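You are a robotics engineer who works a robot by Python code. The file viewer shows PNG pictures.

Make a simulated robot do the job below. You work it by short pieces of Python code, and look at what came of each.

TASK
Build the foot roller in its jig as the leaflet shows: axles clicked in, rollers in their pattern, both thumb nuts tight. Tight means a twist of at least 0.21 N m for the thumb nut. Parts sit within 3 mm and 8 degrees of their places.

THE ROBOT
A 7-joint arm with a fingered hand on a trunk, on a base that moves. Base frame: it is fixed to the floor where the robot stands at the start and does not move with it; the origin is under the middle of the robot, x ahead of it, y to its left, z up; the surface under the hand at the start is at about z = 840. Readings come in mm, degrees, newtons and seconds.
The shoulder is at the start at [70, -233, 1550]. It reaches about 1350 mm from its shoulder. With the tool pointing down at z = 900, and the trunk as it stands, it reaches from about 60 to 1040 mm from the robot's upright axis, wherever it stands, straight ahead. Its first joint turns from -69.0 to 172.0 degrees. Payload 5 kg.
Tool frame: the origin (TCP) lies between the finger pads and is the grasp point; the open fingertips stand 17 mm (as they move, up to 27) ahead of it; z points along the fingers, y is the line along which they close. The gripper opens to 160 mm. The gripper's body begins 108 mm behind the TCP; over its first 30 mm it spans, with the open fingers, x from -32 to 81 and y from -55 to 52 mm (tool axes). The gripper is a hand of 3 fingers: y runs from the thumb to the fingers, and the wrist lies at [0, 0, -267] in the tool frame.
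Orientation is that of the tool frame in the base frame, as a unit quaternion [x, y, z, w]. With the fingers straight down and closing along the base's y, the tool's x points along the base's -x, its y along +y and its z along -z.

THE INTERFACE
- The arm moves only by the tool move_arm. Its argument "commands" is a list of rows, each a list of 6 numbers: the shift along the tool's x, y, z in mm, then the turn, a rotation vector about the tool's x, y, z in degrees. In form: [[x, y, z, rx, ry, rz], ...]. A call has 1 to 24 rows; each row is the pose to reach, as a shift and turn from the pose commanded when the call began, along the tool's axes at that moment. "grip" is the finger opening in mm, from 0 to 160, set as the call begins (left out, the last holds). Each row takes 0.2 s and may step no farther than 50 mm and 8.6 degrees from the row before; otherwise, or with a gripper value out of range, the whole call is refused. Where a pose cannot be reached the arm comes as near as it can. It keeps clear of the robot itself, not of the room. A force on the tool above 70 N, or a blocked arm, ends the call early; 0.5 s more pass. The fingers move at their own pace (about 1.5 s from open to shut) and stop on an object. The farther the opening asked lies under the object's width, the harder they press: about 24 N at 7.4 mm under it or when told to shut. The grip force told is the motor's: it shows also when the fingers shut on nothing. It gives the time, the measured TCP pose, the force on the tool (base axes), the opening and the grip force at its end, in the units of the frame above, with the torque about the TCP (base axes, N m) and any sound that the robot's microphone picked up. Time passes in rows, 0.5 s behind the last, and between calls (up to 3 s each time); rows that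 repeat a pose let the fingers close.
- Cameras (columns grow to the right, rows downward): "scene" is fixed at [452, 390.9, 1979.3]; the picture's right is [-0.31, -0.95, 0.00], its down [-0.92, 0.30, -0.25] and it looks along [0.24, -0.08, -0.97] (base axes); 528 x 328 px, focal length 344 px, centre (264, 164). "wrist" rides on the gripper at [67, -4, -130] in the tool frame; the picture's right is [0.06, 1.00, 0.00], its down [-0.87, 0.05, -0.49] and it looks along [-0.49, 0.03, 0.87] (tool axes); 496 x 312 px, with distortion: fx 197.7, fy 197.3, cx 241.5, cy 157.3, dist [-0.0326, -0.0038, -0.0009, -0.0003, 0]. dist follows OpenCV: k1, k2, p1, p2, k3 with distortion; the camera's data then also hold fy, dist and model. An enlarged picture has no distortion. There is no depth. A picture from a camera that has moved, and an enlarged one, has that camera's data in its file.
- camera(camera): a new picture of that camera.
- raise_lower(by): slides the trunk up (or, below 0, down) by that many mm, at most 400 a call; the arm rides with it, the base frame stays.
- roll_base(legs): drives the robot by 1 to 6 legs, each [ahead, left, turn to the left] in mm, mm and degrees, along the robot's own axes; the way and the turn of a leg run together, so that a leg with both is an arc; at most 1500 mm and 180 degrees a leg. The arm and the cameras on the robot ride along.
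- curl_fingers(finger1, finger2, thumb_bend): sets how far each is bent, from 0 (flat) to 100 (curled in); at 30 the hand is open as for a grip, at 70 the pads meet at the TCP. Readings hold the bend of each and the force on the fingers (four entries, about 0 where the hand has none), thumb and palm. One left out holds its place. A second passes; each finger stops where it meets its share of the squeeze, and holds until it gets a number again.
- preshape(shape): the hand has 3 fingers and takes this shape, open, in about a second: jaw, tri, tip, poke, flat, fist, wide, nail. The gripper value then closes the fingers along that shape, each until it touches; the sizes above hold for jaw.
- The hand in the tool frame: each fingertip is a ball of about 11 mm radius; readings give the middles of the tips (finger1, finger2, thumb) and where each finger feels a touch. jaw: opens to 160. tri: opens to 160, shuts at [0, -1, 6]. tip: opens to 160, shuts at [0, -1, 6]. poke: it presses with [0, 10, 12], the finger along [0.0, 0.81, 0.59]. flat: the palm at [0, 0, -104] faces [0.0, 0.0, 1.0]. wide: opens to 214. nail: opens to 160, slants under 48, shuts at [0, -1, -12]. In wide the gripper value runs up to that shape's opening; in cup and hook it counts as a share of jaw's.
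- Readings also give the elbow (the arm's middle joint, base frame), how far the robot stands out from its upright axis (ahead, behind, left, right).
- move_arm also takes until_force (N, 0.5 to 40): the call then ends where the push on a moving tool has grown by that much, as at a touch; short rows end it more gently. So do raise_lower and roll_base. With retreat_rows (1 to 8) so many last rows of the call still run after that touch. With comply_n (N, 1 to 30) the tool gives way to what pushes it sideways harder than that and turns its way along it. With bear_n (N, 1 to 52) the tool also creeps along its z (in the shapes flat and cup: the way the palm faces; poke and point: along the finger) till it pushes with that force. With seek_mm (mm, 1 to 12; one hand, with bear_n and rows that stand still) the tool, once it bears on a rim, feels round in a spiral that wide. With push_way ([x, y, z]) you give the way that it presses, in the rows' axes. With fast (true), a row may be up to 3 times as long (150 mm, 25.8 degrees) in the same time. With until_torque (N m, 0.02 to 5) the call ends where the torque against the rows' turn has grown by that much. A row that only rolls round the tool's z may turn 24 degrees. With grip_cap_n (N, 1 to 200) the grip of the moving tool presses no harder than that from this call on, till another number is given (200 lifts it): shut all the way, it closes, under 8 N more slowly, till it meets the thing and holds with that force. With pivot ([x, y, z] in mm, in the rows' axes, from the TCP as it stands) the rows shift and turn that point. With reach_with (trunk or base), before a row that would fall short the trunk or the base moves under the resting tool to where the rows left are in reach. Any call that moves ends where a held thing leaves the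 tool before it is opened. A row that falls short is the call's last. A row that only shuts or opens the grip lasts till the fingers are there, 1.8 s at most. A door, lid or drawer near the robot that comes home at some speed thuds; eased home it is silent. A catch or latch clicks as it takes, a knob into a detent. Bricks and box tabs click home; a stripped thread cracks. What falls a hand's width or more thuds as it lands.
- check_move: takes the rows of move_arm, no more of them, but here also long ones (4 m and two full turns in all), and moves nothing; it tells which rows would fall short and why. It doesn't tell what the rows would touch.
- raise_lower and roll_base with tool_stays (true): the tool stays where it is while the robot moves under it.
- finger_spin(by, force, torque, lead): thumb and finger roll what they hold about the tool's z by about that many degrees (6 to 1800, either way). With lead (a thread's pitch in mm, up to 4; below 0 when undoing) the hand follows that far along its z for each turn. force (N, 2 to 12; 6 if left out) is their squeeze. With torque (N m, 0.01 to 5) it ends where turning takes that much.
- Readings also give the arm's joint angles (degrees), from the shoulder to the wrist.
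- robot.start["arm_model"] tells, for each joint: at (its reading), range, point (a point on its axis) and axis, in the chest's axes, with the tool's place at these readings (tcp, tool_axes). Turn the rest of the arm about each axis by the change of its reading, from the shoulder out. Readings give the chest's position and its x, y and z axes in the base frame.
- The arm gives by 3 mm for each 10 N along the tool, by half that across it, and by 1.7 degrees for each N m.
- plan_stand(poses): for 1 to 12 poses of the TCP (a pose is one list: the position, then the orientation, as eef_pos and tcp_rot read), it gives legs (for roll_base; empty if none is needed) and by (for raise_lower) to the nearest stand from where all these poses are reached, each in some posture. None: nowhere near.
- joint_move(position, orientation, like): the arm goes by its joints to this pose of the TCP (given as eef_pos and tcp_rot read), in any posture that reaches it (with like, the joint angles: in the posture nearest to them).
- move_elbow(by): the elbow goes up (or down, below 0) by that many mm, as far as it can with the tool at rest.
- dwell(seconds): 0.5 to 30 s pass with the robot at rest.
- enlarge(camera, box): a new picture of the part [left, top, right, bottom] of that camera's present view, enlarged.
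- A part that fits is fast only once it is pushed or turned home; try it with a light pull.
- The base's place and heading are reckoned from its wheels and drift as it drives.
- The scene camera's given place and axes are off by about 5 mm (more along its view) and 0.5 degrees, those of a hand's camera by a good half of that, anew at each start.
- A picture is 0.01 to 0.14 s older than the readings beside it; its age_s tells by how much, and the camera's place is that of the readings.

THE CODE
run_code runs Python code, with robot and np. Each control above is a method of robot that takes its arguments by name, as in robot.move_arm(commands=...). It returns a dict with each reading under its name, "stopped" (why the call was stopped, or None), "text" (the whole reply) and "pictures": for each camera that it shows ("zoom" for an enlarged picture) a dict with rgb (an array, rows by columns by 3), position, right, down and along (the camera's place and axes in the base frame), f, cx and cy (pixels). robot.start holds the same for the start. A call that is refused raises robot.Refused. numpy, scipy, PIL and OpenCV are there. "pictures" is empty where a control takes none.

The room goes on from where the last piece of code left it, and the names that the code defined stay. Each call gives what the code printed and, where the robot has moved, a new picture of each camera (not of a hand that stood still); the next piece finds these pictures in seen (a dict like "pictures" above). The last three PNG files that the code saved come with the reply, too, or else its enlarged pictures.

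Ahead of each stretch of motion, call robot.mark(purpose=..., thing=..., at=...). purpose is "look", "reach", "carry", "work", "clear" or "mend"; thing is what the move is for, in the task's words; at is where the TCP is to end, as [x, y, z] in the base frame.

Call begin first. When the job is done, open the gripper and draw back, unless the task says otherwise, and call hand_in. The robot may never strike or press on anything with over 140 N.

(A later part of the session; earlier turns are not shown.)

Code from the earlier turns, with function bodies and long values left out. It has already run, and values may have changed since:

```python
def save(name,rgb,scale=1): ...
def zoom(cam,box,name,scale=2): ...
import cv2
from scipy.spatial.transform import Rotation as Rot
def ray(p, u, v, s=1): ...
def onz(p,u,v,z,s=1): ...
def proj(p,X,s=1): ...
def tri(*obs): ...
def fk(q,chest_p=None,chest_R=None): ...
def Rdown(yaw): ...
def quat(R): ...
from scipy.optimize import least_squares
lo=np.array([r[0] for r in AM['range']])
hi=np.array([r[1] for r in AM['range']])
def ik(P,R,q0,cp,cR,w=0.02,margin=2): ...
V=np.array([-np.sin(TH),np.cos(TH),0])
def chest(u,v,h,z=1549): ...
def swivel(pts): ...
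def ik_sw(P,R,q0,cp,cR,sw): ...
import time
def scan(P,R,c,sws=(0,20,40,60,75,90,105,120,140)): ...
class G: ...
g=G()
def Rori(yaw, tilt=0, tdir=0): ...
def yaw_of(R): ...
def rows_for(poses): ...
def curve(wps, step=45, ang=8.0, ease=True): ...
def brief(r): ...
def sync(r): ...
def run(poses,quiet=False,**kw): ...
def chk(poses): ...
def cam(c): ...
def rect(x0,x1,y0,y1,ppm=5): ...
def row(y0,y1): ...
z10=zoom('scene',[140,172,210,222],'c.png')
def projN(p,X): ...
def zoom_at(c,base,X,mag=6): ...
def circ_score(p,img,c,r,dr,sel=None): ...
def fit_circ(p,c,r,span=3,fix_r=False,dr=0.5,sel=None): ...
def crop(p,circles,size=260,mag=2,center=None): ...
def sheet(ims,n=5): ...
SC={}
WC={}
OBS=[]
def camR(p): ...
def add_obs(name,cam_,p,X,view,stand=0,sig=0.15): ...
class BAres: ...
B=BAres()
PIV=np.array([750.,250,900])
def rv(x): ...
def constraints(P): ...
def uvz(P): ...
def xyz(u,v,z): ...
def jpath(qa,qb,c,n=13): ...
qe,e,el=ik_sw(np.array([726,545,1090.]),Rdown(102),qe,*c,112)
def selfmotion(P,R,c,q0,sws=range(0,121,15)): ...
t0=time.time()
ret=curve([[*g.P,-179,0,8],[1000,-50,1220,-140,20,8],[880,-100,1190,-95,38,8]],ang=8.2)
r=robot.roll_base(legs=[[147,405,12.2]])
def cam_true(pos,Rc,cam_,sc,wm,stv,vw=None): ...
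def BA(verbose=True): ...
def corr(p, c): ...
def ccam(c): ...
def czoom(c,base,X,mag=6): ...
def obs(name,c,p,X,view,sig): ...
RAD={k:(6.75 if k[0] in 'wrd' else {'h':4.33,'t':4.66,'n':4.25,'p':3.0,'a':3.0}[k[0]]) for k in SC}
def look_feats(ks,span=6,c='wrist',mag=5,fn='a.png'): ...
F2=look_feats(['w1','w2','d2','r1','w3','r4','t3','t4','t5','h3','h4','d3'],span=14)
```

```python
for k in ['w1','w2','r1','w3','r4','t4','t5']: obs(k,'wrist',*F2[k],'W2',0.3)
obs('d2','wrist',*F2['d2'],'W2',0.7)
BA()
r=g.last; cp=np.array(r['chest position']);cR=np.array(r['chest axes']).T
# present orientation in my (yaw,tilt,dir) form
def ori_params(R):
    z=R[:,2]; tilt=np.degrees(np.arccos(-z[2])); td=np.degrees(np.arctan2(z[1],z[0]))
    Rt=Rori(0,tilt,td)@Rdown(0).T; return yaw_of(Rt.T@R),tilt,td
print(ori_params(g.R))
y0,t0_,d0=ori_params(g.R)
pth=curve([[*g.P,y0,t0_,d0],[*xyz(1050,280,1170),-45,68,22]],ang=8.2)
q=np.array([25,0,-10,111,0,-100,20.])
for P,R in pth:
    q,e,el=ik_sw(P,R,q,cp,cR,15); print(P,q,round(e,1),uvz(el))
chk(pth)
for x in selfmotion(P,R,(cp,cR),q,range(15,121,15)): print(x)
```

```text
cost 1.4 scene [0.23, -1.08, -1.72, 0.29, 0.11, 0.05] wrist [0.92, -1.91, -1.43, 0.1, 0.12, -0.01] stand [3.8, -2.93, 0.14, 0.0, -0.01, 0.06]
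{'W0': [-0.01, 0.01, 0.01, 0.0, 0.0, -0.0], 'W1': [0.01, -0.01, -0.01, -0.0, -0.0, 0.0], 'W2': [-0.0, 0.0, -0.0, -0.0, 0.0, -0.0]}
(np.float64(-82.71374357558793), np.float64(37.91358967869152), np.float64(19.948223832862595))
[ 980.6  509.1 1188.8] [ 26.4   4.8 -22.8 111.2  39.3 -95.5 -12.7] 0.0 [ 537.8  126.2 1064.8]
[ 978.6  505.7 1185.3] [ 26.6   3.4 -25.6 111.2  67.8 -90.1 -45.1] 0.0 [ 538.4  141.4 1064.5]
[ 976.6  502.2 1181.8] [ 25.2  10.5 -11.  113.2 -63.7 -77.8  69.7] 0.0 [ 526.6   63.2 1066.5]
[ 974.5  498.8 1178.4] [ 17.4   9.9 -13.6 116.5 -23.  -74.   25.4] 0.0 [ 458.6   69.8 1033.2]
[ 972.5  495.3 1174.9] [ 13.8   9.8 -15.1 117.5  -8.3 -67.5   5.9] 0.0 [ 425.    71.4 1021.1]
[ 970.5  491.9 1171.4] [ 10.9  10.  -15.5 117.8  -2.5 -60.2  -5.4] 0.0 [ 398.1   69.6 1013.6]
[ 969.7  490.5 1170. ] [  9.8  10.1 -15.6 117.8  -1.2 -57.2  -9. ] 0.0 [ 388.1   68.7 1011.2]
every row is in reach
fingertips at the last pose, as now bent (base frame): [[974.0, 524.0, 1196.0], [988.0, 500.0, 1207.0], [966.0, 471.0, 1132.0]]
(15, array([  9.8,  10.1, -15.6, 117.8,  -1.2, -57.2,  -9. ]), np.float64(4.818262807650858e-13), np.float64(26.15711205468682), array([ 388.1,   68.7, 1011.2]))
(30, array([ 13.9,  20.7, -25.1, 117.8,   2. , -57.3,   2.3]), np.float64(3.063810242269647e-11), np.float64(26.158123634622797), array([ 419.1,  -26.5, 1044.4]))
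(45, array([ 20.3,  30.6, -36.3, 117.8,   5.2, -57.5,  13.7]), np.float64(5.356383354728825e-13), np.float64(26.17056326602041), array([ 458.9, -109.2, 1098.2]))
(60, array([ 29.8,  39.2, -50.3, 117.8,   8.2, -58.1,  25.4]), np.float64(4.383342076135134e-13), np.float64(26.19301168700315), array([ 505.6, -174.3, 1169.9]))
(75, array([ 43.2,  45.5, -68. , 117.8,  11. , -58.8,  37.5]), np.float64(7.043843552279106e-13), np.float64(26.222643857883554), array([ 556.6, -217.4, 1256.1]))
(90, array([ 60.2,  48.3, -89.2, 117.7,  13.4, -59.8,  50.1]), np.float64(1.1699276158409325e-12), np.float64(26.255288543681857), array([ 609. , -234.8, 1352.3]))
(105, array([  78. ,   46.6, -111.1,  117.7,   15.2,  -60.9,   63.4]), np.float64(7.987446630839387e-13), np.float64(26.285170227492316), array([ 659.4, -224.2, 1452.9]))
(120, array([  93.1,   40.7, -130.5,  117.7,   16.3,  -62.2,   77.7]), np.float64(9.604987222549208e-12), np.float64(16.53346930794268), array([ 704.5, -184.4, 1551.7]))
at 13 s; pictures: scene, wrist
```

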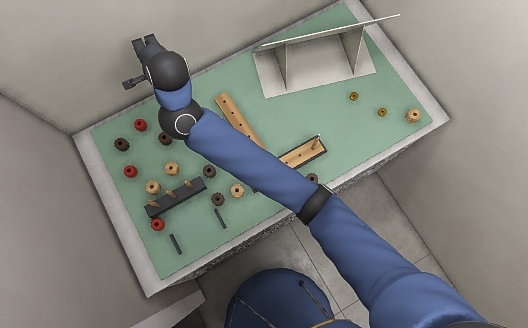

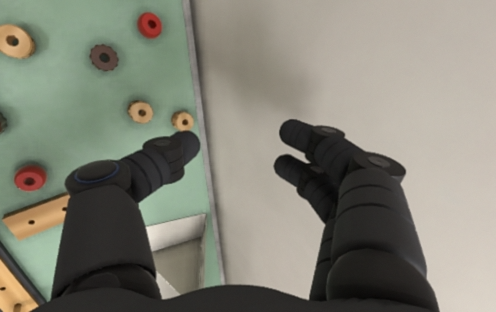

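```python
r=run(pth)
assert not r['stopped']
r=robot.move_elbow(by=1500-r['elbow'][2]); g.last=r; brief(r); print(r['text'][:400])
```

```text
t 16.0 pos [969.5, 489.6, 1171.1] yaw -19.1 zaxis [0.862, 0.345, -0.371] F [-0.8, 0.0, -0.4] T [-0.03, -0.01, -0.04] gap 59.8 gf 0.1 stopped None
   q [6.9, -3.3, -5.9, 118.6, -3.9, -57.5, -23.5] elbow v 194 z 997 ff [0.0, 0.1, 0.0, 0.0, 0.0, 0.0] tips [[14.9, 39.9, 6.1], [-15.4, 40.3, 5.4], [0.7, -41.8, 4.7]]
    {"joints allow a turn about the tool's z of": [10.0, -270.0]}
Traceback (most recent call last):
  File "code29", line 4, in <module>
    r=robot.move_elbow(by=1500-r['elbow'][2]); g.last=r; brief(r); print(r['text'][:400])
Refused: 503.1 is not a number from -400 to 400
at 16 s; pictures: scene, wrist
```

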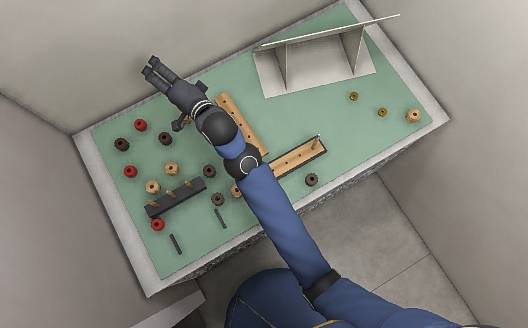

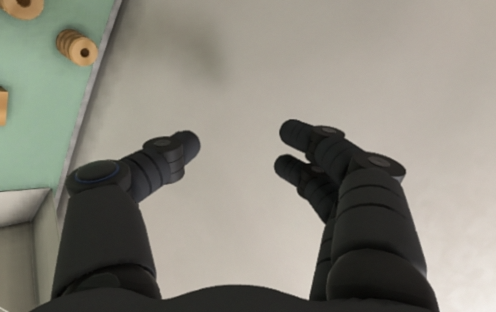

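```python
r=g.last; cp=np.array(r['chest position']);cR=np.array(r['chest axes']).T; qn=np.array(r['joint angles'])
tt,R,pts=fk(qn,cp,cR); print(swivel(pts),tt,r['eef_pos'])
o=selfmotion(g.P,g.R,(cp,cR),qn,[0,15,30,45,60,75,90,105,112])
qt=o[-1][1]; print(qt)
T,dev,Wp,E=jpath(qn,qt,(cp,cR)); print(dev); print(np.c_[T,Wp,E])
```

```text
-3.098527473677629 [ 964.   489.9 1175.5] [969.5, 489.6, 1171.1]
[  85.6   44.  -120.6  117.5   15.5  -61.6   70.4]
359.1763380194819
[[1044.3  280.6 1175.5  799.8  237.4 1273.2  360.5  191.2  999.6]
 [1060.4  362.9 1252.1  813.7  294.8 1327.6  422.2  159.2 1013.8]
 [1057.4  438.3 1309.3  813.6  347.7 1368.7  480.5  127.  1036.2]
 [1042.6  502.8 1344.7  804.5  393.1 1394.5  534.2   94.3 1066.1]
 [1023.   552.8 1358.6  791.5  428.5 1405.1  582.3   61.2 1102.7]
 [1004.5  585.5 1353.4  778.9  451.7 1402.   623.7   27.6 1145.1]
 [ 991.8  598.9 1333.3  769.8  461.3 1388.2  657.7   -6.4 1192.1]
 [ 987.2  591.8 1303.4  766.3  456.5 1367.1  683.6  -40.6 1242.6]
 [ 991.5  564.3 1269.1  768.7  437.2 1342.8  701.   -75.  1295.3]
 [1003.1  517.1 1235.5  776.2  403.9 1318.6  709.4 -109.4 1348.8]
 [1019.3  452.  1206.3  786.8  358.  1297.4  708.9 -143.4 1401.8]
 [1036.3  371.9 1184.2  797.9  301.4 1280.9  699.6 -176.8 1452.7]
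 [1050.   280.  1170.   806.5  236.6 1270.   681.9 -209.2 1500.1]]
at 16 s; pictures: none, as the robot has not moved
```

```python
q45=o[3][1]; T,dev,Wp,E=jpath(qn,q45,(cp,cR)); print(dev)
r=robot.joint_move(position=g.P.round(1).tolist(),orientation=quat(g.R),like=q45.round(1).tolist()); g.last=r; brief(r)
if not r['stopped'] and np.array(r['elbow'])@V<60:
    r=robot.move_elbow(by=min(400,1500-r['elbow'][2])); g.last=r; brief(r); print(r['text'][:300])
```

```text
39.16198468348467
t 20.8 pos [970.4, 489.6, 1172.0] yaw -19.7 zaxis [0.861, 0.345, -0.374] F [-0.4, 0.1, -0.5] T [-0.01, 0.01, -0.02] gap 59.8 gf 0.1 stopped None
   q [33.8, 41.3, -56.0, 118.7, 10.3, -59.4, 28.3] elbow v -188 z 1195 ff [0.0, 0.0, 0.0, 0.0, 0.1, 0.0] tips [[14.9, 39.9, 6.1], [-15.4, 40.3, 5.4], [0.7, -41.8, 4.7]]
t 24.3 pos [969.6, 489.9, 1173.5] yaw -19.8 zaxis [0.86, 0.347, -0.374] F [-0.5, 0.3, 0.9] T [-0.01, 0.0, 0.0] gap 59.8 gf 0.1 stopped None
   q [85.9, 44.3, -120.0, 119.1, 15.4, -63.0, 69.8] elbow v -212 z 1499 ff [0.1, 0.1, 0.0, 0.1, 0.0, 0.0] tips [[14.9, 39.9, 6.1], [-15.4, 40.3, 5.4], [0.7, -41.8, 4.7]]
t: 24.3
eef_pos: [969.6, 489.9, 1173.5]
tcp_rot: [0.319, 0.765, 0.393, 0.398]
ft_force: [-0.5, 0.3, 0.9]
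wrist_torque: [-0.01, 0.0, 0.0]
finger_gap: 59.8
grasp_force: 0.1
shape: jaw
bend: [55.0, 55.0, 55.0]
finger forces: [0.1, 0.1, 0.0, 0.1, 0.0, 0.0]
fingertips: [[14.9, 39.9, 6.1], [-15.4, 40.3, 5
at 24 s; pictures: scene, wrist
```

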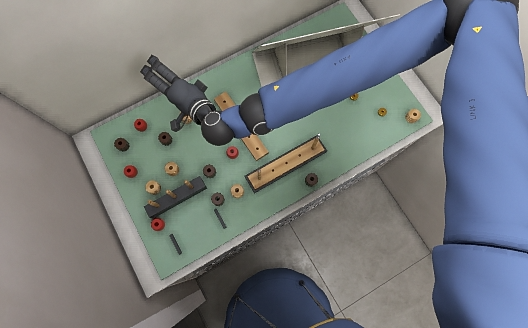

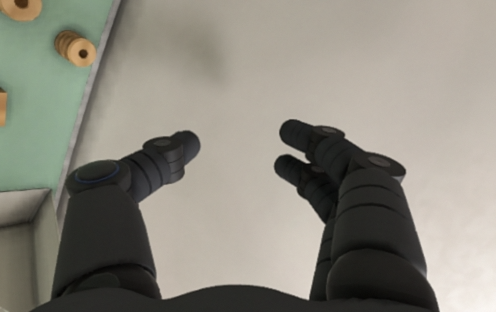

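```python
for k in ['a1','a2','a3']:
    c_,r_,p=SC[k]; add_obs(k,'scene',p,c_,'S',sig=0.5); B.pts[k]=np.array([730,545,973.])
for k,off in [('a2',(846-780-130,655-520-130)),('a3',(1115-1040-130,680-520-130))]:
    c_,r_,p=WC[k]; uv=projN(p,c_)+np.array(off)/2; add_obs(k,'wrist',p,onz(p,*uv,973),'W1',sig=1.0)
BA()
for k in ['a1','a2','a3','h2','h3','h4','p1','p5']: print(k,B.pts[k],uvz(B.pts[k]))
d=B.pts['p1']-B.pts['p5']; JY=np.degrees(np.arctan2(d[1],d[0])); print(JY)
def run(poses,quiet=False,keep=False,**kw):
    for i in range(0,len(poses),24):
        ch=poses[i:i+24]
        r=robot.move_arm(commands=rows_for(ch),**kw); g.last=r; g.log.append(r['text'])
        if (keep or i+24<len(poses)) and not r['stopped']: g.P=np.array(ch[-1][0],float); g.R=ch[-1][1]
        else: sync(r)
        if not quiet or r['stopped']: brief(r); print('   err',np.array(r['eef_pos'])-ch[-1][0],np.round(np.degrees(Rot.from_matrix(Rot.from_quat(r['tcp_rot']).as_matrix()@ch[-1][1].T).as_rotvec()),2).tolist())
        if r['stopped']: break
    return r
sync(g.last); y0,t0_,d0=ori_params(g.R)
tgt=B.pts['a3']-Rdown(JY)@np.array([0,4,0]); tgt[2]=1025
pth=curve([[*g.P,y0,t0_,d0],[*xyz(900,350,1115),40,25,d0],[*tgt,JY,0,d0]],ang=8.0)
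print(len(pth)); r=chk(pth)
```

```text
cost 3.4 scene [0.6, -1.2, -1.1, 0.3, 0.11, 0.03] wrist [0.89, -1.76, -1.39, 0.1, 0.14, -0.03] stand [4.0, -2.59, 0.12, 0.01, -0.01, 0.06]
{'W0': [-0.01, 0.01, 0.01, 0.0, 0.0, -0.0], 'W1': [0.01, -0.0, -0.01, -0.0, -0.0, 0.0], 'W2': [-0.0, -0.0, -0.0, -0.0, 0.0, 0.0]}
a1 [705.3 659.1 973.6] [826.  499.5 973.6]
a2 [717.8 600.4 973.6] [826.1 439.5 973.6]
a3 [730.2 541.5 973.6] [826.1 379.3 973.6]
h2 [705.4 271.7 865.1] [746.2 120.4 865.1]
h3 [716.2 220.6 865.1] [746.3  68.2 865.1]
h4 [726.9 169.6 865.1] [746.3  16.1 865.1]
p1 [694.6 322.7 999.2] [746.2 172.5 999.2]
p5 [737.7 118.6 999.2] [746.3 -36.1 999.2]
101.94053275521495
22
every row is in reach
fingertips at the last pose, as now bent (base frame): [[698.0, 519.0, 1017.0], [692.0, 548.0, 1017.0], [775.0, 551.0, 1018.0]]
at 24 s; pictures: scene, wrist
```

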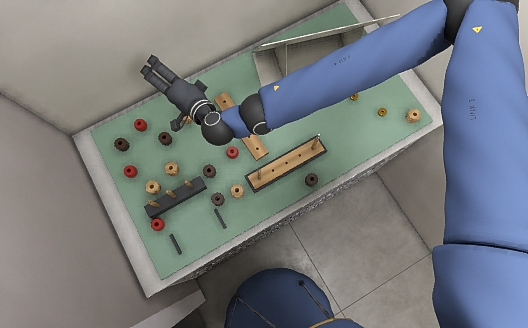

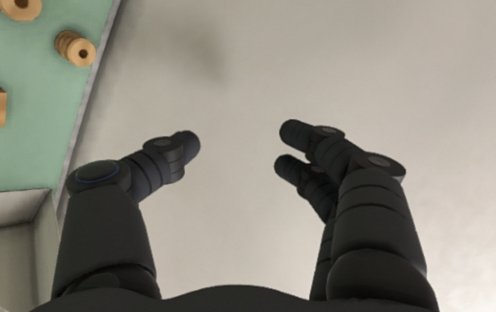

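```python
robot.mark(purpose='reach',thing='first axle',at=[731,541,931])
r=run(pth,grip=44)
print(r['chest position'])
F3=look_feats(['a3','a2','a1','w3','w4','r3','r2','d2','d1'],span=3,mag=4)
```

```text
t 29.7 pos [734.9, 541.4, 1024.5] yaw 101.9 zaxis [0.0, -0.0, -1.0] F [-0.2, 0.3, -0.6] T [-0.01, 0.03, 0.0] gap 44.0 gf 0.1 stopped None
   q [93.3, 20.3, -116.0, 109.7, -65.7, -5.6, -1.8] elbow v -2 z 1566 ff [0.0, 0.0, 0.0, 0.0, 0.0, 0.0] tips [[15.2, 31.8, 7.2], [-15.3, 33.3, 6.1], [0.3, -34.4, 4.9]]
    {"joints allow a turn about the tool's z of": [180.0, -180.0]}
   err [ 0.8 -0.9 -0.5] [0.0, -0.0, -0.01]
[110.6, 416.5, 1551.6]
a3 [-0.55, 2.33] 6.2; a2 [-1.81, 1.54] 6.5; a1 [-0.74, 2.37] 6.2; w3 [-0.55, 0.28] 9.8; w4 [-0.57, 0.24] 9.8; r3 [-0.54, 0.25] 7.3; r2 [3.49, 2.77] 1.2; d2 [-0.4, 0.34] 7.5; d1 [0.5, -2.23] 3.9;
at 30 s; pictures: scene, wrist, a.png
```

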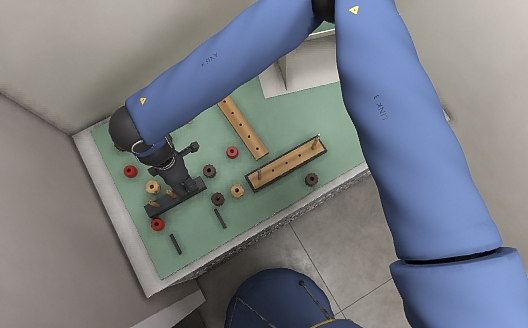

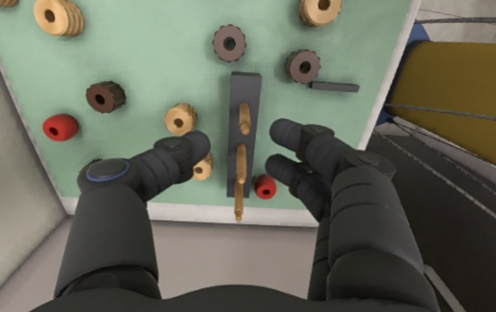

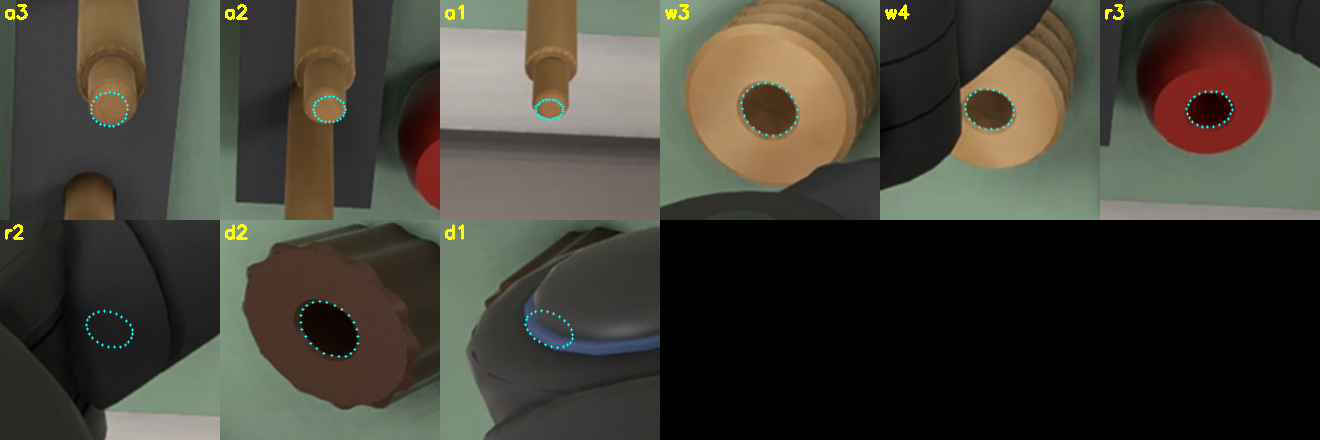

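```python
for k in ['w3','w4','r3','d2']: obs(k,'wrist',*F3[k],'W3',0.2)
F3b=look_feats(['r1','w2','d3','d4','w5'],span=1.5,mag=4)
Wc=ccam('wrist')
pz=corr(robot.enlarge(camera='wrist',box=[200,90,283,142])['pictures']['zoom'],'wrist'); save('b.png',pz['rgb'],2)
pz2=corr(robot.enlarge(camera='wrist',box=[180,138,315,224])['pictures']['zoom'],'wrist'); save('c.png',pz2['rgb'],2)
```

```text
r1 [-0.51, 0.14] 8.2; w2 [-0.14, 0.25] 11.0; d3 [-1.11, -0.98] 6.6; d4 [-1.46, -0.69] 6.8; w5 out of view
at 30 s; pictures: a.png, b.png, c.png
```

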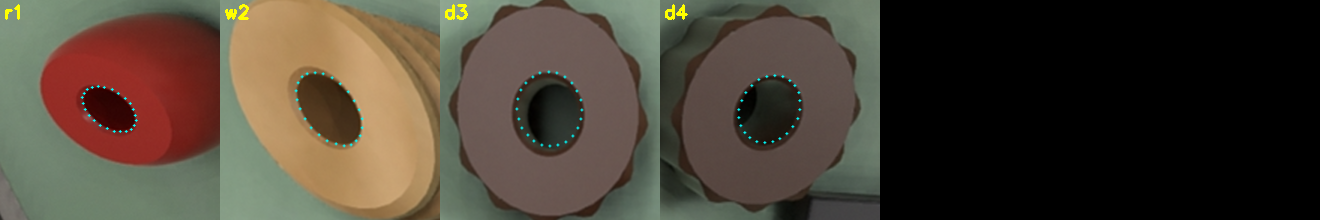

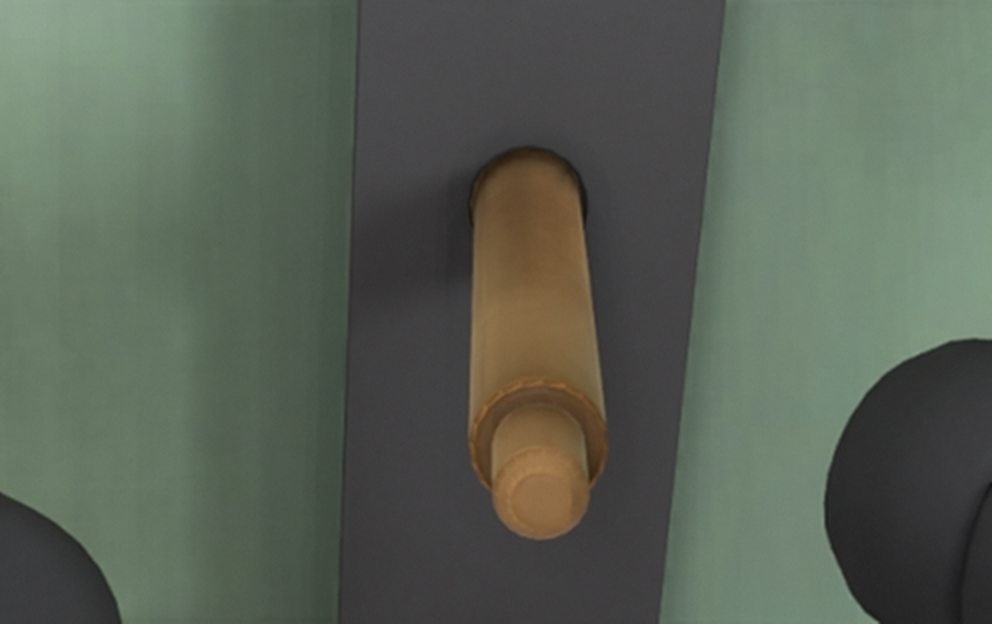

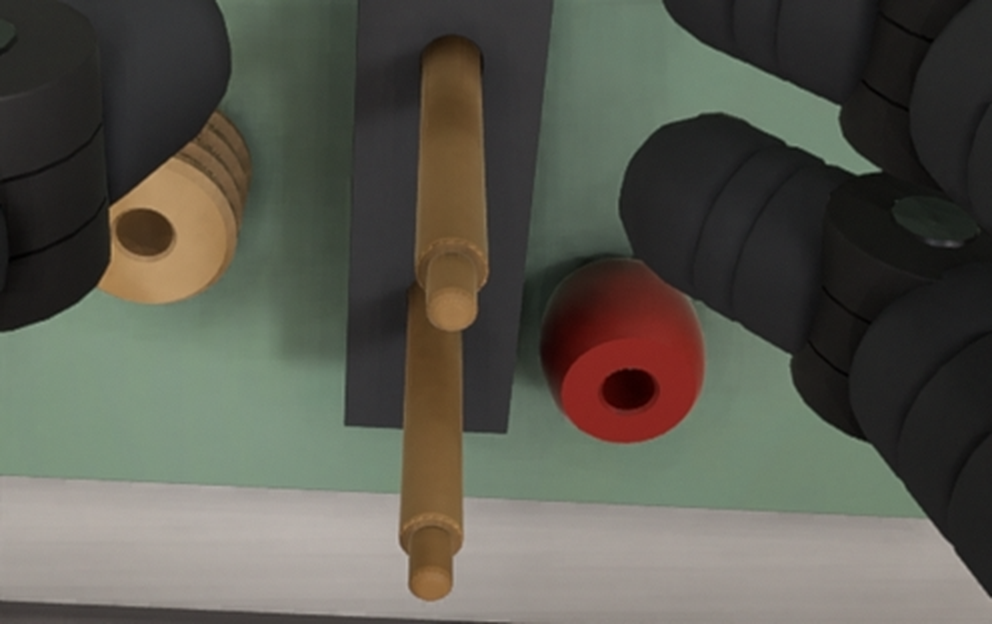

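```python
OBS[:]=[o for o in OBS if not(o['name'][0]=='a' and o['cam']=='scene')]
z10c=corr(z10,'scene')
for k,uv in [('a1',(187,388)),('a2',(429,256)),('a3',(669,125))]: obs(k,'scene',z10c,onz(z10c,*uv,973,2),'S',0.35)
obs('a3','wrist',pz,onz(pz,540.5,501,973,2),'W3',0.15); obs('a2','wrist',pz2,onz(pz2,451.5,309,973,2),'W3',0.25); obs('a1','wrist',pz2,onz(pz2,430.5,585,973,2),'W3',0.3)
for k,uv,p_,uw in [('k3',(745,198),pz,(528.5,204)),('k2',(525,319),pz2,(452,63))]:
    obs(k,'scene',z10c,onz(z10c,*uv,875,2),'S',0.5); obs(k,'wrist',p_,onz(p_,*uw,875,2),'W3',0.3)
for k in ['r1','w2']: obs(k,'wrist',*F3b[k],'W3',0.25)
for k in ['d3','d4']:
    p,cc=F3b[k]; c2,r2,s=fit_circ(p,B.pts[k]+[0,0,.8],7.55,span=1,fix_r=True,dr=.35); print(k,c2-B.pts[k]); obs(k,'wrist',p,c2,'W3',0.3)
BA()
for k in ['a1','a2','a3','k2','k3','h2','h3','h4','p1','p5','w3','t3','n1']: print(k,np.round(B.pts[k],2).tolist(),uvz(B.pts[k]))
pz=corr({**pz,'position':pz['nom'][0],'right':pz['nom'][1][:,0],'down':pz['nom'][1][:,1],'along':pz['nom'][1][:,2]},'wrist')
for z in (960,962,964,966): 
    X=onz(pz,538.5,447,z,2); print(z,X,np.linalg.norm(onz(pz,469.5,447,z,2)-onz(pz,608,447,z,2)))
print('tenon',np.linalg.norm(onz(pz,492,492,972,2)-onz(pz,589,492,972,2)),'flat',np.linalg.norm(onz(pz,511,501,974,2)-onz(pz,570,501,974,2)))
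print('rack hole',np.linalg.norm(onz(pz,469,204,B.pts['k3'][2],2)-onz(pz,588,204,B.pts['k3'][2],2)))
```

```text
d3 [-1.2  0.1  0.8]
d4 [-1.3  0.2  0.8]
cost 6.7 scene [-0.25, -2.07, -1.97, 0.27, 0.17, 0.04] wrist [0.85, -2.53, -2.46, -0.07, 0.14, -0.05] stand [3.31, -2.08, -0.04, -0.01, -0.07, 0.01]
{'W0': [-0.01, 0.01, 0.03, 0.01, 0.0, -0.0], 'W1': [0.01, -0.01, -0.04, -0.01, -0.02, 0.01], 'W2': [-0.03, -0.01, 0.07, -0.0, 0.01, 0.01], 'W3': [0.03, 0.01, -0.07, 0.02, -0.01, -0.01]}
  res a3 S [-0.8  0. ]
a1 [704.92, 659.33, 975.19] [825.7 499.8 975.2]
a2 [717.31, 600.47, 975.05] [825.7 439.7 975. ]
a3 [729.61, 542.2, 975.19] [825.7 380.1 975.2]
k2 [717.22, 600.41, 888.4] [825.6 439.6 888.4]
k3 [729.66, 541.64, 887.47] [825.7 379.5 887.5]
h2 [704.5, 272.01, 866.67] [745.5 120.9 866.7]
h3 [715.25, 220.99, 866.67] [745.4  68.8 866.7]
h4 [725.99, 169.98, 866.67] [745.4  16.6 866.7]
p1 [693.76, 323.05, 1000.56] [ 745.5  173.  1000.6]
p5 [736.72, 119.0, 1000.56] [ 745.4  -35.5 1000.6]
w3 [814.59, 590.28, 881.77] [918.8 409.6 881.8]
t3 [893.41, 326.34, 866.75] [941.5 135.1 866.8]
n1 [874.42, -89.78, 862.75] [ 837.1 -268.2  862.8]
960 [729.2 543.3 960. ] 12.161455381124242
962 [729.4 542.5 962. ] 12.036848292760618
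964 [729.6 541.8 964. ] 11.912241204397054
966 [729.9 541.1 966. ] 11.787634116033463
tenon 8.074213416560617 flat 4.86729563150707
rack hole 13.600224855031772
at 30 s; pictures: none, as the robot has not moved
```

```python
RJ=Rdown(JY)
def line(P,R=None,step=40,ease=True,P0=None,R0=None):
    P0=g.P if P0 is None else P0; R0=g.R if R0 is None else R0
    R=R0 if R is None else R; P=np.array(P,float); rvv=Rot.from_matrix(R@R0.T).as_rotvec()
    n=max(1,int(np.ceil(max(np.linalg.norm(P-P0)/step,np.degrees(np.linalg.norm(rvv))/8))))
    if ease and n>=2:
        w=np.ones(n+1); w[0]=.65; w[-1]=.35; tt=np.cumsum(w)/w.sum()
    else: tt=np.linspace(0,1,n+1)[1:]
    return [(P0+(P-P0)*t,Rot.from_rotvec(rvv*t).as_matrix()@R0) for t in tt]
ax=(B.pts['a3']+B.pts['k3'])/2; gp=ax-RJ@np.array([0,4,0]); gp[2]=936
r=run(line(gp,RJ,step=35),grip=30)
```

```text
t 30.8 pos [732.7, 542.4, 935.1] yaw 101.9 zaxis [0.0, -0.003, -1.0] F [-0.5, 0.1, 0.3] T [-0.03, -0.01, -0.01] gap 31.4 gf 0.0 stopped None
   q [87.0, 18.6, -119.2, 104.2, -61.5, -10.2, -5.6] elbow v 10 z 1504 ff [0.0, 0.1, 0.0, 0.1, 0.0, 0.0] tips [[14.9, 26.3, 6.6], [-14.7, 26.8, 5.5], [0.4, -27.0, 4.2]]
    {"joints allow a turn about the tool's z of": [180.0, -170.0]}
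   err [-0.8 -0.3 -0.9] [-0.16, -0.02, -0.01]
at 31 s; pictures: scene, wrist
```

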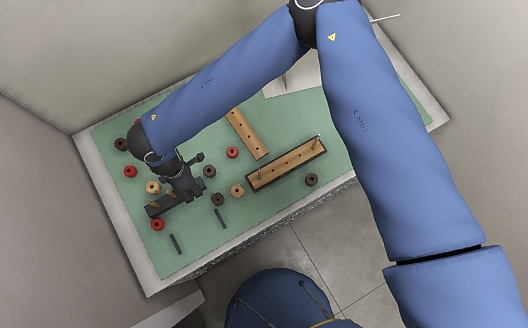

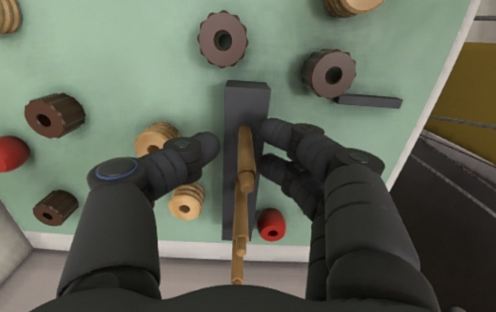

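```python
RAD['a1']=RAD['a2']=RAD['a3']=2.4
F4=look_feats(['w4','r3','r2','d2','d1','a3'],span=1.2,mag=4)
for k in ['d3','d4']:
    p=czoom('wrist',ccam('wrist'),B.pts[k],4); c2,r2,s=fit_circ(p,B.pts[k]+[0,0,.8],7.55,span=1,fix_r=True,dr=.35); print(k,c2-B.pts[k],s); obs(k,'wrist',p,c2,'W4',0.25)
for k in ['w4','r3','r2','d2']: obs(k,'wrist',*F4[k],'W4',0.2)
gp2=gp.copy(); gp2[2]=g.P[2]
r=run([(gp2,RJ)]*4,grip=0,keep=True)
pz=corr(robot.enlarge(camera='wrist',box=[185,110,310,190])['pictures']['zoom'],'wrist'); save('b.png',pz['rgb'],2)
```

```text
w4 [-0.62, -0.09] 10.2; r3 [-0.3, -0.15] 8.1; r2 [1.39, -1.01] 1.0; d2 [-1.0, 0.04] 7.6; d1 [-0.79, 0.01] 6.3; a3 [-1.13, 0.3] 5.1; 
d3 [-1.   0.3  0.8] 9.03366691540868
d4 [-0.4  0.4  0.8] 8.802598891795952
t 32.1 pos [732.9, 543.2, 934.6] yaw 101.9 zaxis [0.003, 0.0, -1.0] F [-0.2, 0.5, 0.6] T [0.02, 0.0, 0.0] gap 4.5 gf 0.0 stopped None
   q [86.9, 18.6, -119.1, 104.1, -61.4, -10.2, -5.7] elbow v 10 z 1504 ff [0.0, 0.0, 0.1, 0.2, 0.0, 0.0] tips [[14.8, 10.4, 5.9], [-15.5, 13.6, 5.9], [0.5, -14.2, 3.1]]
    {'mean force': [0.22, -0.06, -0.19], "joints allow a turn about the tool's z of": [180.0, -170.0]}
   err [-0.6  0.5 -0.5] [0.02, -0.16, -0.01]
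at 32 s; pictures: scene, wrist, a.png, b.png
```

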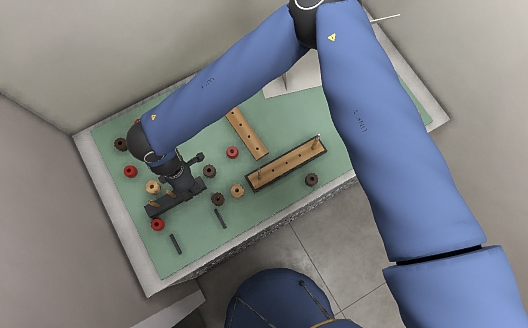

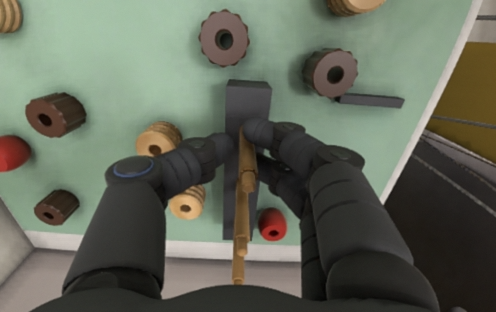

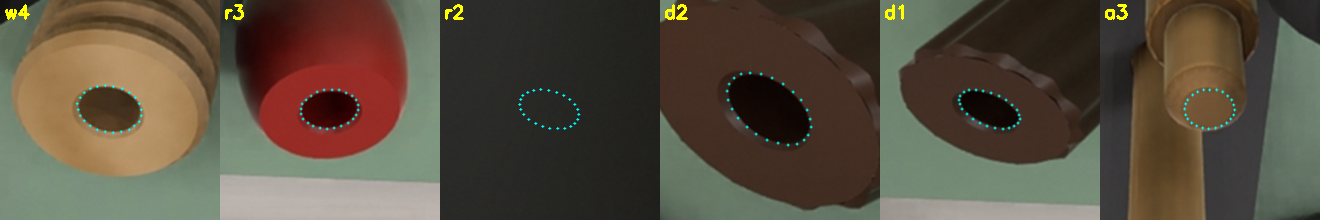

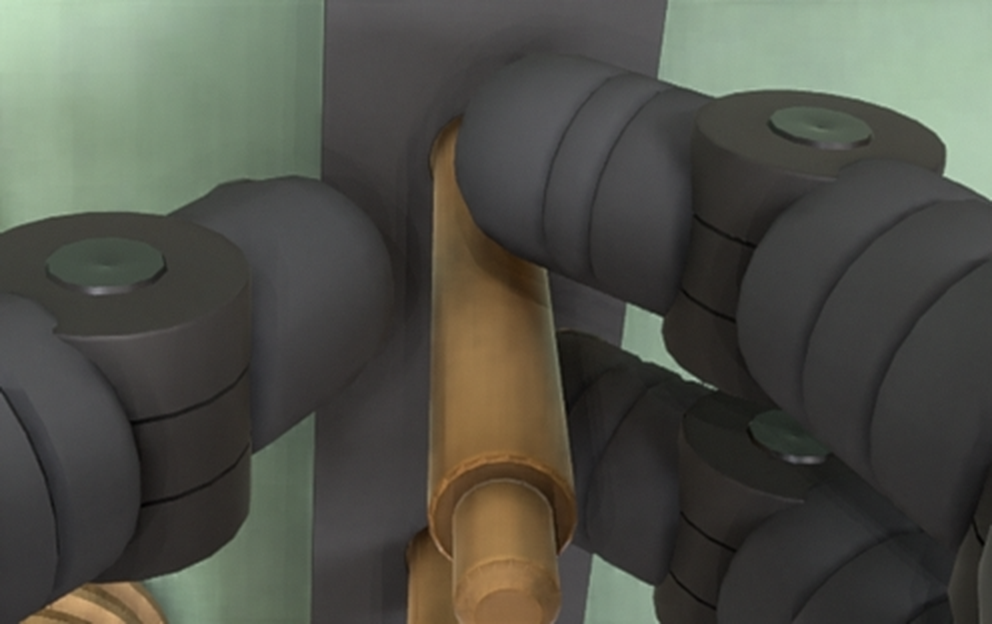

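```python
r=robot.dwell(seconds=0.5); g.last=r; brief(r); print(r['text'])
pz=corr(robot.enlarge(camera='wrist',box=[185,110,310,190])['pictures']['zoom'],'wrist'); save('b.png',pz['rgb'],2)
```

```text
t 32.6 pos [732.9, 543.2, 934.7] yaw 101.9 zaxis [0.003, 0.0, -1.0] F [0.5, -0.6, -0.7] T [0.02, -0.02, 0.0] gap 0.2 gf 24.3 stopped None
   q [86.9, 18.6, -119.1, 104.1, -61.4, -10.2, -5.7] elbow v 10 z 1504 ff [1.6, 1.7, 0.0, 0.0, 1.4, 0.0] tips [[15.1, 5.9, 5.9], [-15.6, 8.7, 6.3], [0.3, -9.7, 4.4]]
    {'mean force': [0.21, -0.57, 0.39], 'touch': [[6.4, 5.8, 6.2], [-6.7, 7.0, 5.6], [1.3, 0.4, 4.3]]}
t: 32.6
eef_pos: [732.9, 543.2, 934.7]
tcp_rot: [0.777, -0.63, 0.001, -0.001]
ft_force: [0.5, -0.6, -0.7]
mean force: [0.21, -0.57, 0.39]
wrist_torque: [0.02, -0.02, 0.0]
finger_gap: 0.2
grasp_force: 24.3
shape: jaw
bend: [71.0, 71.0, 70.0]
finger forces: [1.6, 1.7, 0.0, 0.0, 1.4, 0.0]
fingertips: [[15.1, 5.9, 5.9], [-15.6, 8.7, 6.3], [0.3, -9.7, 4.4]]
touch: [[6.4, 5.8, 6.2], [-6.7, 7.0, 5.6], [1.3, 0.4, 4.3]]
joint angles: [86.9, 18.6, -119.1, 104.1, -61.4, -10.2, -5.7]
elbow: [782.4, 175.2, 1504.2]
trunk travel left (down, up): [-941.0, -1.0]
robot x, y, heading: [101.8, 419.5, 12.3]
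stands out: [722.0, 280.0, 280.0, 472.0]
chest position: [110.6, 416.6, 1551.6]
chest axes: [[0.9767, 0.2145, -0.0049], [-0.2144, 0.9767, 0.0025], [0.0053, -0.0014, 1.0]]
at 33 s; pictures: scene, wrist, b.png
```

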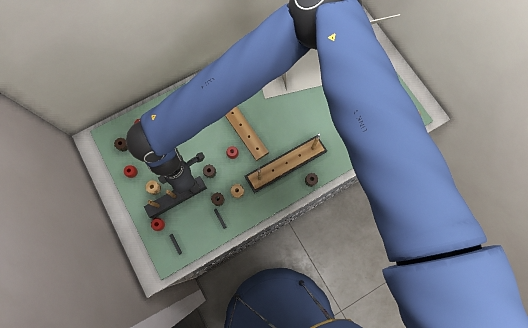

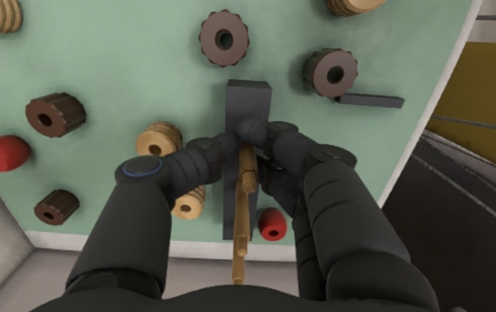

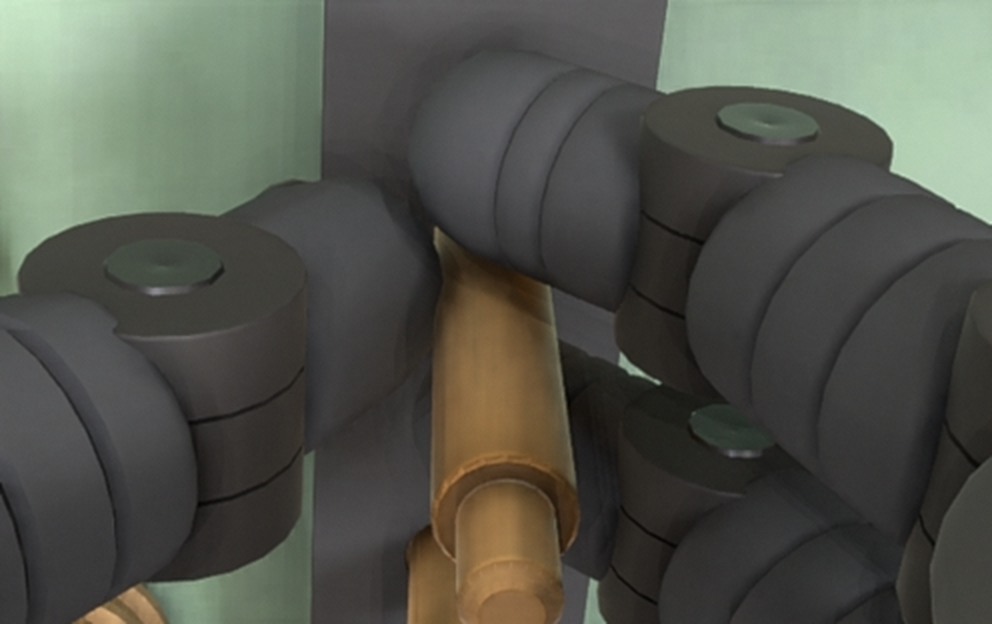

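```python
robot.mark(purpose='mend',thing='first axle (firmer pinch)',at=[733,543,935])
r=robot.preshape(shape='tip'); g.last=r; brief(r); print(r['shape'],r['bend'])
```

```text
t 33.5 pos [732.9, 543.1, 934.6] yaw 101.9 zaxis [0.0, -0.0, -1.0] F [0.0, -0.3, 0.5] T [-0.02, -0.02, 0.0] gap 159.8 gf 0.0 stopped None
   q [86.9, 18.6, -119.1, 104.1, -61.4, -10.2, -5.7] elbow v 10 z 1504 ff [0.1, 0.1, 0.1, 0.0, 0.1, 0.0] tips [[14.8, 82.4, 9.6], [-15.1, 85.8, 7.3], [0.4, -86.9, 7.0]]
tip [34.0, 32.0, 32.0]
at 33 s; pictures: scene, wrist
```

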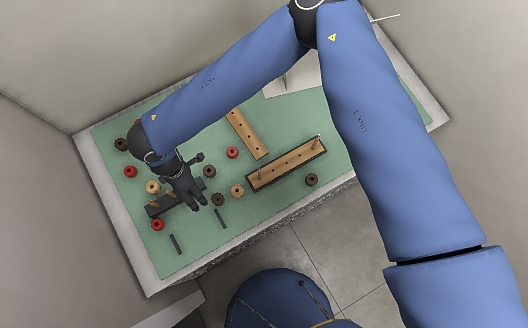

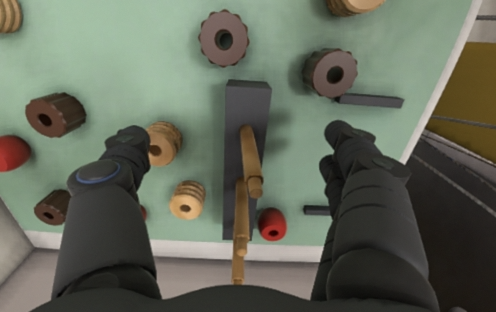

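```python
r=run([(g.P,g.R)],grip=26,keep=True)
Wc=ccam('wrist')
pz=corr(robot.enlarge(camera='wrist',box=[185,115,320,200])['pictures']['zoom'],'wrist'); save('b.png',pz['rgb'],2)
Sc=ccam('scene'); ps=czoom('scene',Sc,B.pts['a3']); save('a.png',ps['rgb'],2)
```

```text
t 36.4 pos [733.0, 543.2, 934.6] yaw 101.9 zaxis [0.003, 0.0, -1.0] F [0.1, -0.2, 0.0] T [-0.01, 0.01, -0.04] gap 26.1 gf 0.1 stopped None
   q [86.9, 18.6, -119.1, 104.1, -61.4, -10.2, -5.7] elbow v 10 z 1504 ff [0.0, 0.1, 0.0, 0.1, 0.0, 0.1] tips [[15.0, 23.6, 6.1], [-15.6, 22.9, 6.5], [-0.2, -25.3, 5.3]]
    {'mean force': [0.0, 0.11, -0.09], "joints allow a turn about the tool's z of": [180.0, -170.0]}
   err [-0.5  0.5 -0.5] [0.02, -0.16, -0.01]
at 36 s; pictures: scene, wrist, b.png, a.png
```

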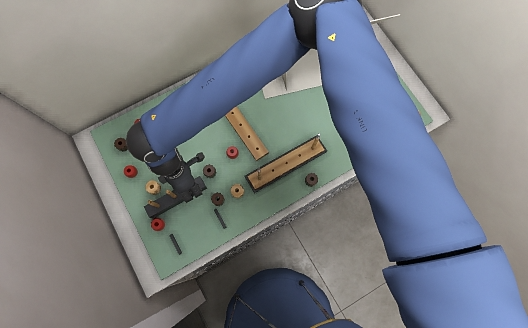

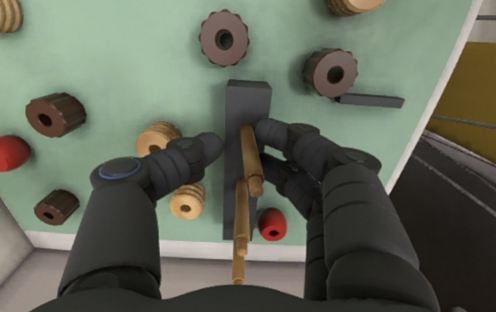

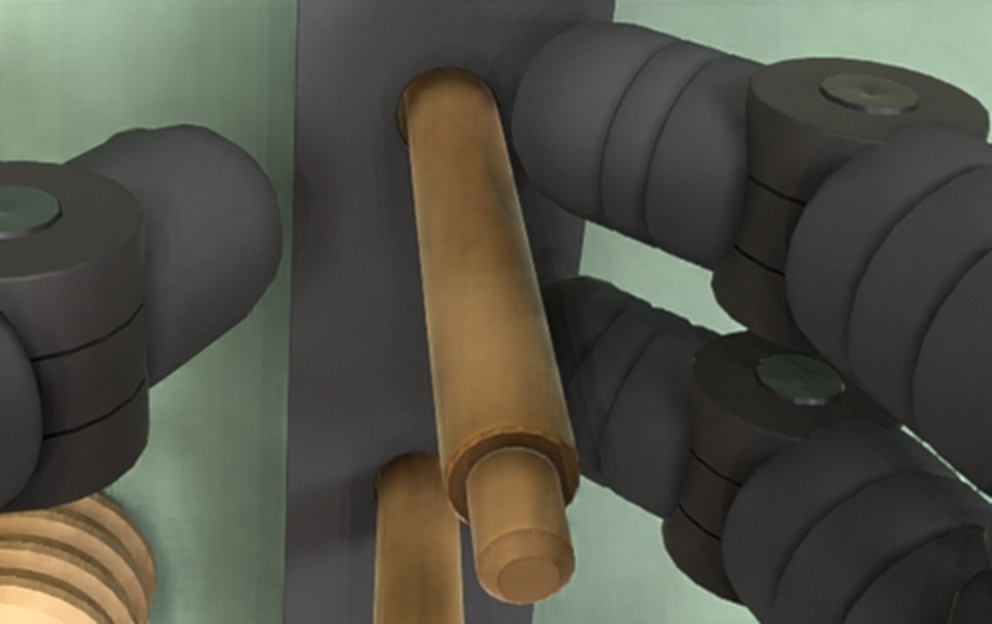

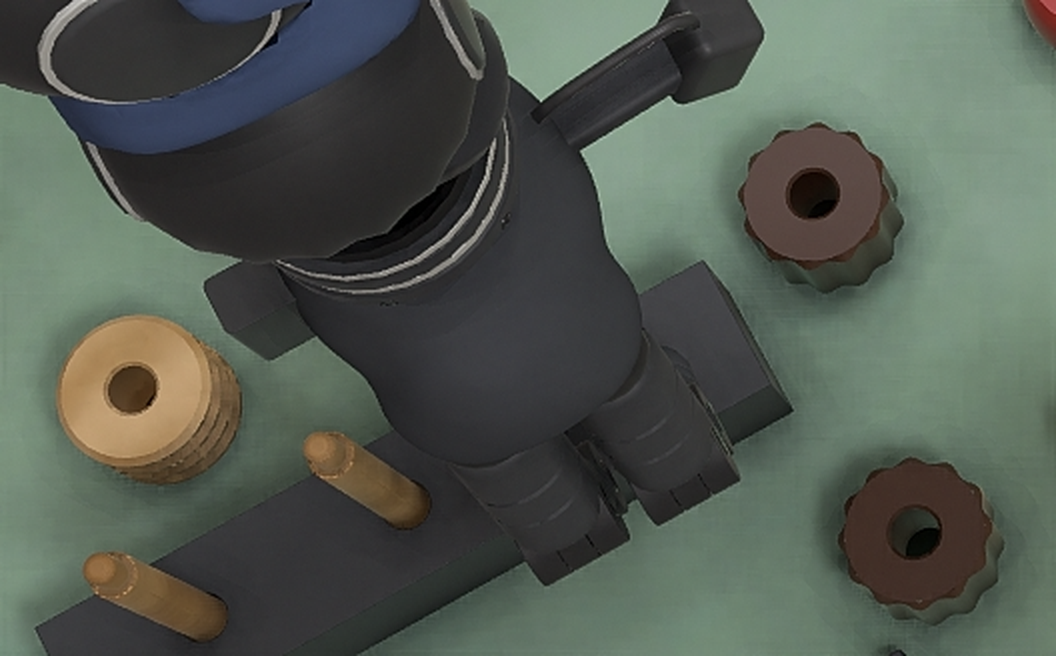

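```python
for k in ['d1']: obs(k,'wrist',*F4[k],'W4',0.25)
BA()
def recorr(p,c='wrist'): return corr({**p,'position':p['nom'][0],'right':p['nom'][1][:,0],'down':p['nom'][1][:,1],'along':p['nom'][1][:,2]},c)
pz=recorr(pz)
def meas():
    r=g.last; return np.array(r['eef_pos'],float),Rot.from_quat(r['tcp_rot']).as_matrix()
def totool(X):
    P,R=meas(); return R.T@(np.asarray(X)-P)
top=onz(pz,528.5,577,B.pts['a3'][2],2); sh=onz(pz,511.5,478,B.pts['a3'][2]-13,2); bot=onz(pz,453,112,B.pts['k3'][2],2)
print(B.pts['a3'],B.pts['k3'],B.pts['h3'])
print('top',totool(top),'shoulder',totool(sh),'at rack',totool(bot),'hole',totool(B.pts['k3']), 'hole seen',totool(onz(pz,448,113,B.pts['k3'][2],2)))
```

```text
cost 19.2 scene [-0.31, -2.04, -2.83, 0.25, 0.17, 0.01] wrist [0.66, -2.81, -2.63, -0.11, 0.16, -0.07] stand [3.39, -2.42, -0.18, 0.0, -0.09, -0.04]
{'W0': [-0.01, 0.01, 0.02, 0.01, 0.0, -0.0], 'W1': [0.01, -0.01, -0.03, -0.01, -0.02, 0.01], 'W2': [-0.03, -0.01, 0.08, -0.0, 0.01, -0.0], 'W3': [-0.17, 0.08, -0.14, 0.02, 0.02, -0.02], 'W4': [0.21, -0.07, 0.07, -0.0, -0.02, 0.02]}
  res r2 S [ 0.  -1.4]
  res a3 S [-0.7 -0. ]
  res r2 W4 [0.4 0.2]
[729.5 542.2 974.9] [729.5 541.7 887.1] [714.9 220.8 866.4]
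top [ -4.6   8.5 -40.3] shoulder [ -4.3   7.9 -27.3] at rack [ 0.2  4.5 47.5] hole [ 0.7  3.9 47.5] hole seen [ 0.   3.8 47.5]
at 36 s; pictures: none, as the robot has not moved
```

```python
OBS[:]=[o for o in OBS if not(o['name']=='r2' and o['view']=='W4')]
BA()
print(np.linalg.norm(onz(pz,442.5,483,962,2)-onz(pz,579.5,475,962,2)))
P,R=meas(); dl=R@np.array([-10.2,5.8,0]); dl[2]=0
r=run([(g.P+dl*.7,g.R),(g.P+dl,g.R)],keep=True)
r=run([(g.P,g.R)],grip=0,keep=True)
pz=corr(robot.enlarge(camera='wrist',box=[180,100,315,185])['pictures']['zoom'],'wrist'); save('b.png',pz['rgb'],2)
```

```text
cost 8.4 scene [-0.51, -2.05, -2.96, 0.24, 0.17, 0.02] wrist [0.65, -2.83, -2.61, -0.1, 0.16, -0.06] stand [3.45, -2.57, -0.1, -0.0, -0.09, -0.01]
{'W0': [-0.01, 0.01, 0.02, 0.01, 0.0, -0.0], 'W1': [0.01, -0.01, -0.03, -0.01, -0.02, 0.01], 'W2': [-0.04, -0.01, 0.08, -0.01, 0.01, 0.01], 'W3': [-0.18, 0.1, -0.15, 0.02, 0.02, -0.01], 'W4': [0.23, -0.09, 0.07, -0.0, -0.01, 0.0]}
  res a3 S [-0.7 -0. ]
12.120743523634497
t 37.1 pos [725.6, 552.6, 934.8] yaw 101.9 zaxis [0.002, -0.001, -1.0] F [0.3, 0.4, 0.0] T [-0.05, -0.03, 0.01] gap 26.8 gf 0.0 stopped None
   q [87.1, 17.5, -119.4, 104.3, -61.3, -10.3, -4.4] elbow v 21 z 1507 ff [0.0, 0.0, 0.1, 0.0, 0.0, 0.0] tips [[15.4, 24.3, 5.8], [-15.6, 22.9, 6.5], [-0.2, -25.3, 5.3]]
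    {"joints allow a turn about the tool's z of": [180.0, -180.0]}
   err [-0.2  1.1 -0.3] [-0.07, -0.09, -0.01]
t 38.6 pos [727.0, 551.9, 933.9] yaw 101.9 zaxis [0.0, -0.0, -1.0] F [0.2, -0.5, -0.2] T [-0.04, 0.02, 0.0] gap 2.5 gf 24.2 stopped None
   q [87.1, 17.5, -119.4, 104.3, -61.3, -10.2, -4.4] elbow v 22 z 1506 ff [12.7, 0.0, 0.0, 0.0, 15.5, 0.1] tips [[15.9, 13.9, 6.8], [-15.5, 1.5, 2.1], [0.2, -9.6, 3.7]]
    {'mean force': [0.12, -0.07, 0.2], 'touch': [[10.7, 7.9, 6.0], None, [3.2, -2.0, 3.6]], "joints allow a turn about the tool's z of": [180.0, -180.0]}
   err [ 1.2  0.4 -1.2] [0.0, 0.0, -0.01]
at 39 s; pictures: scene, wrist, b.png
```

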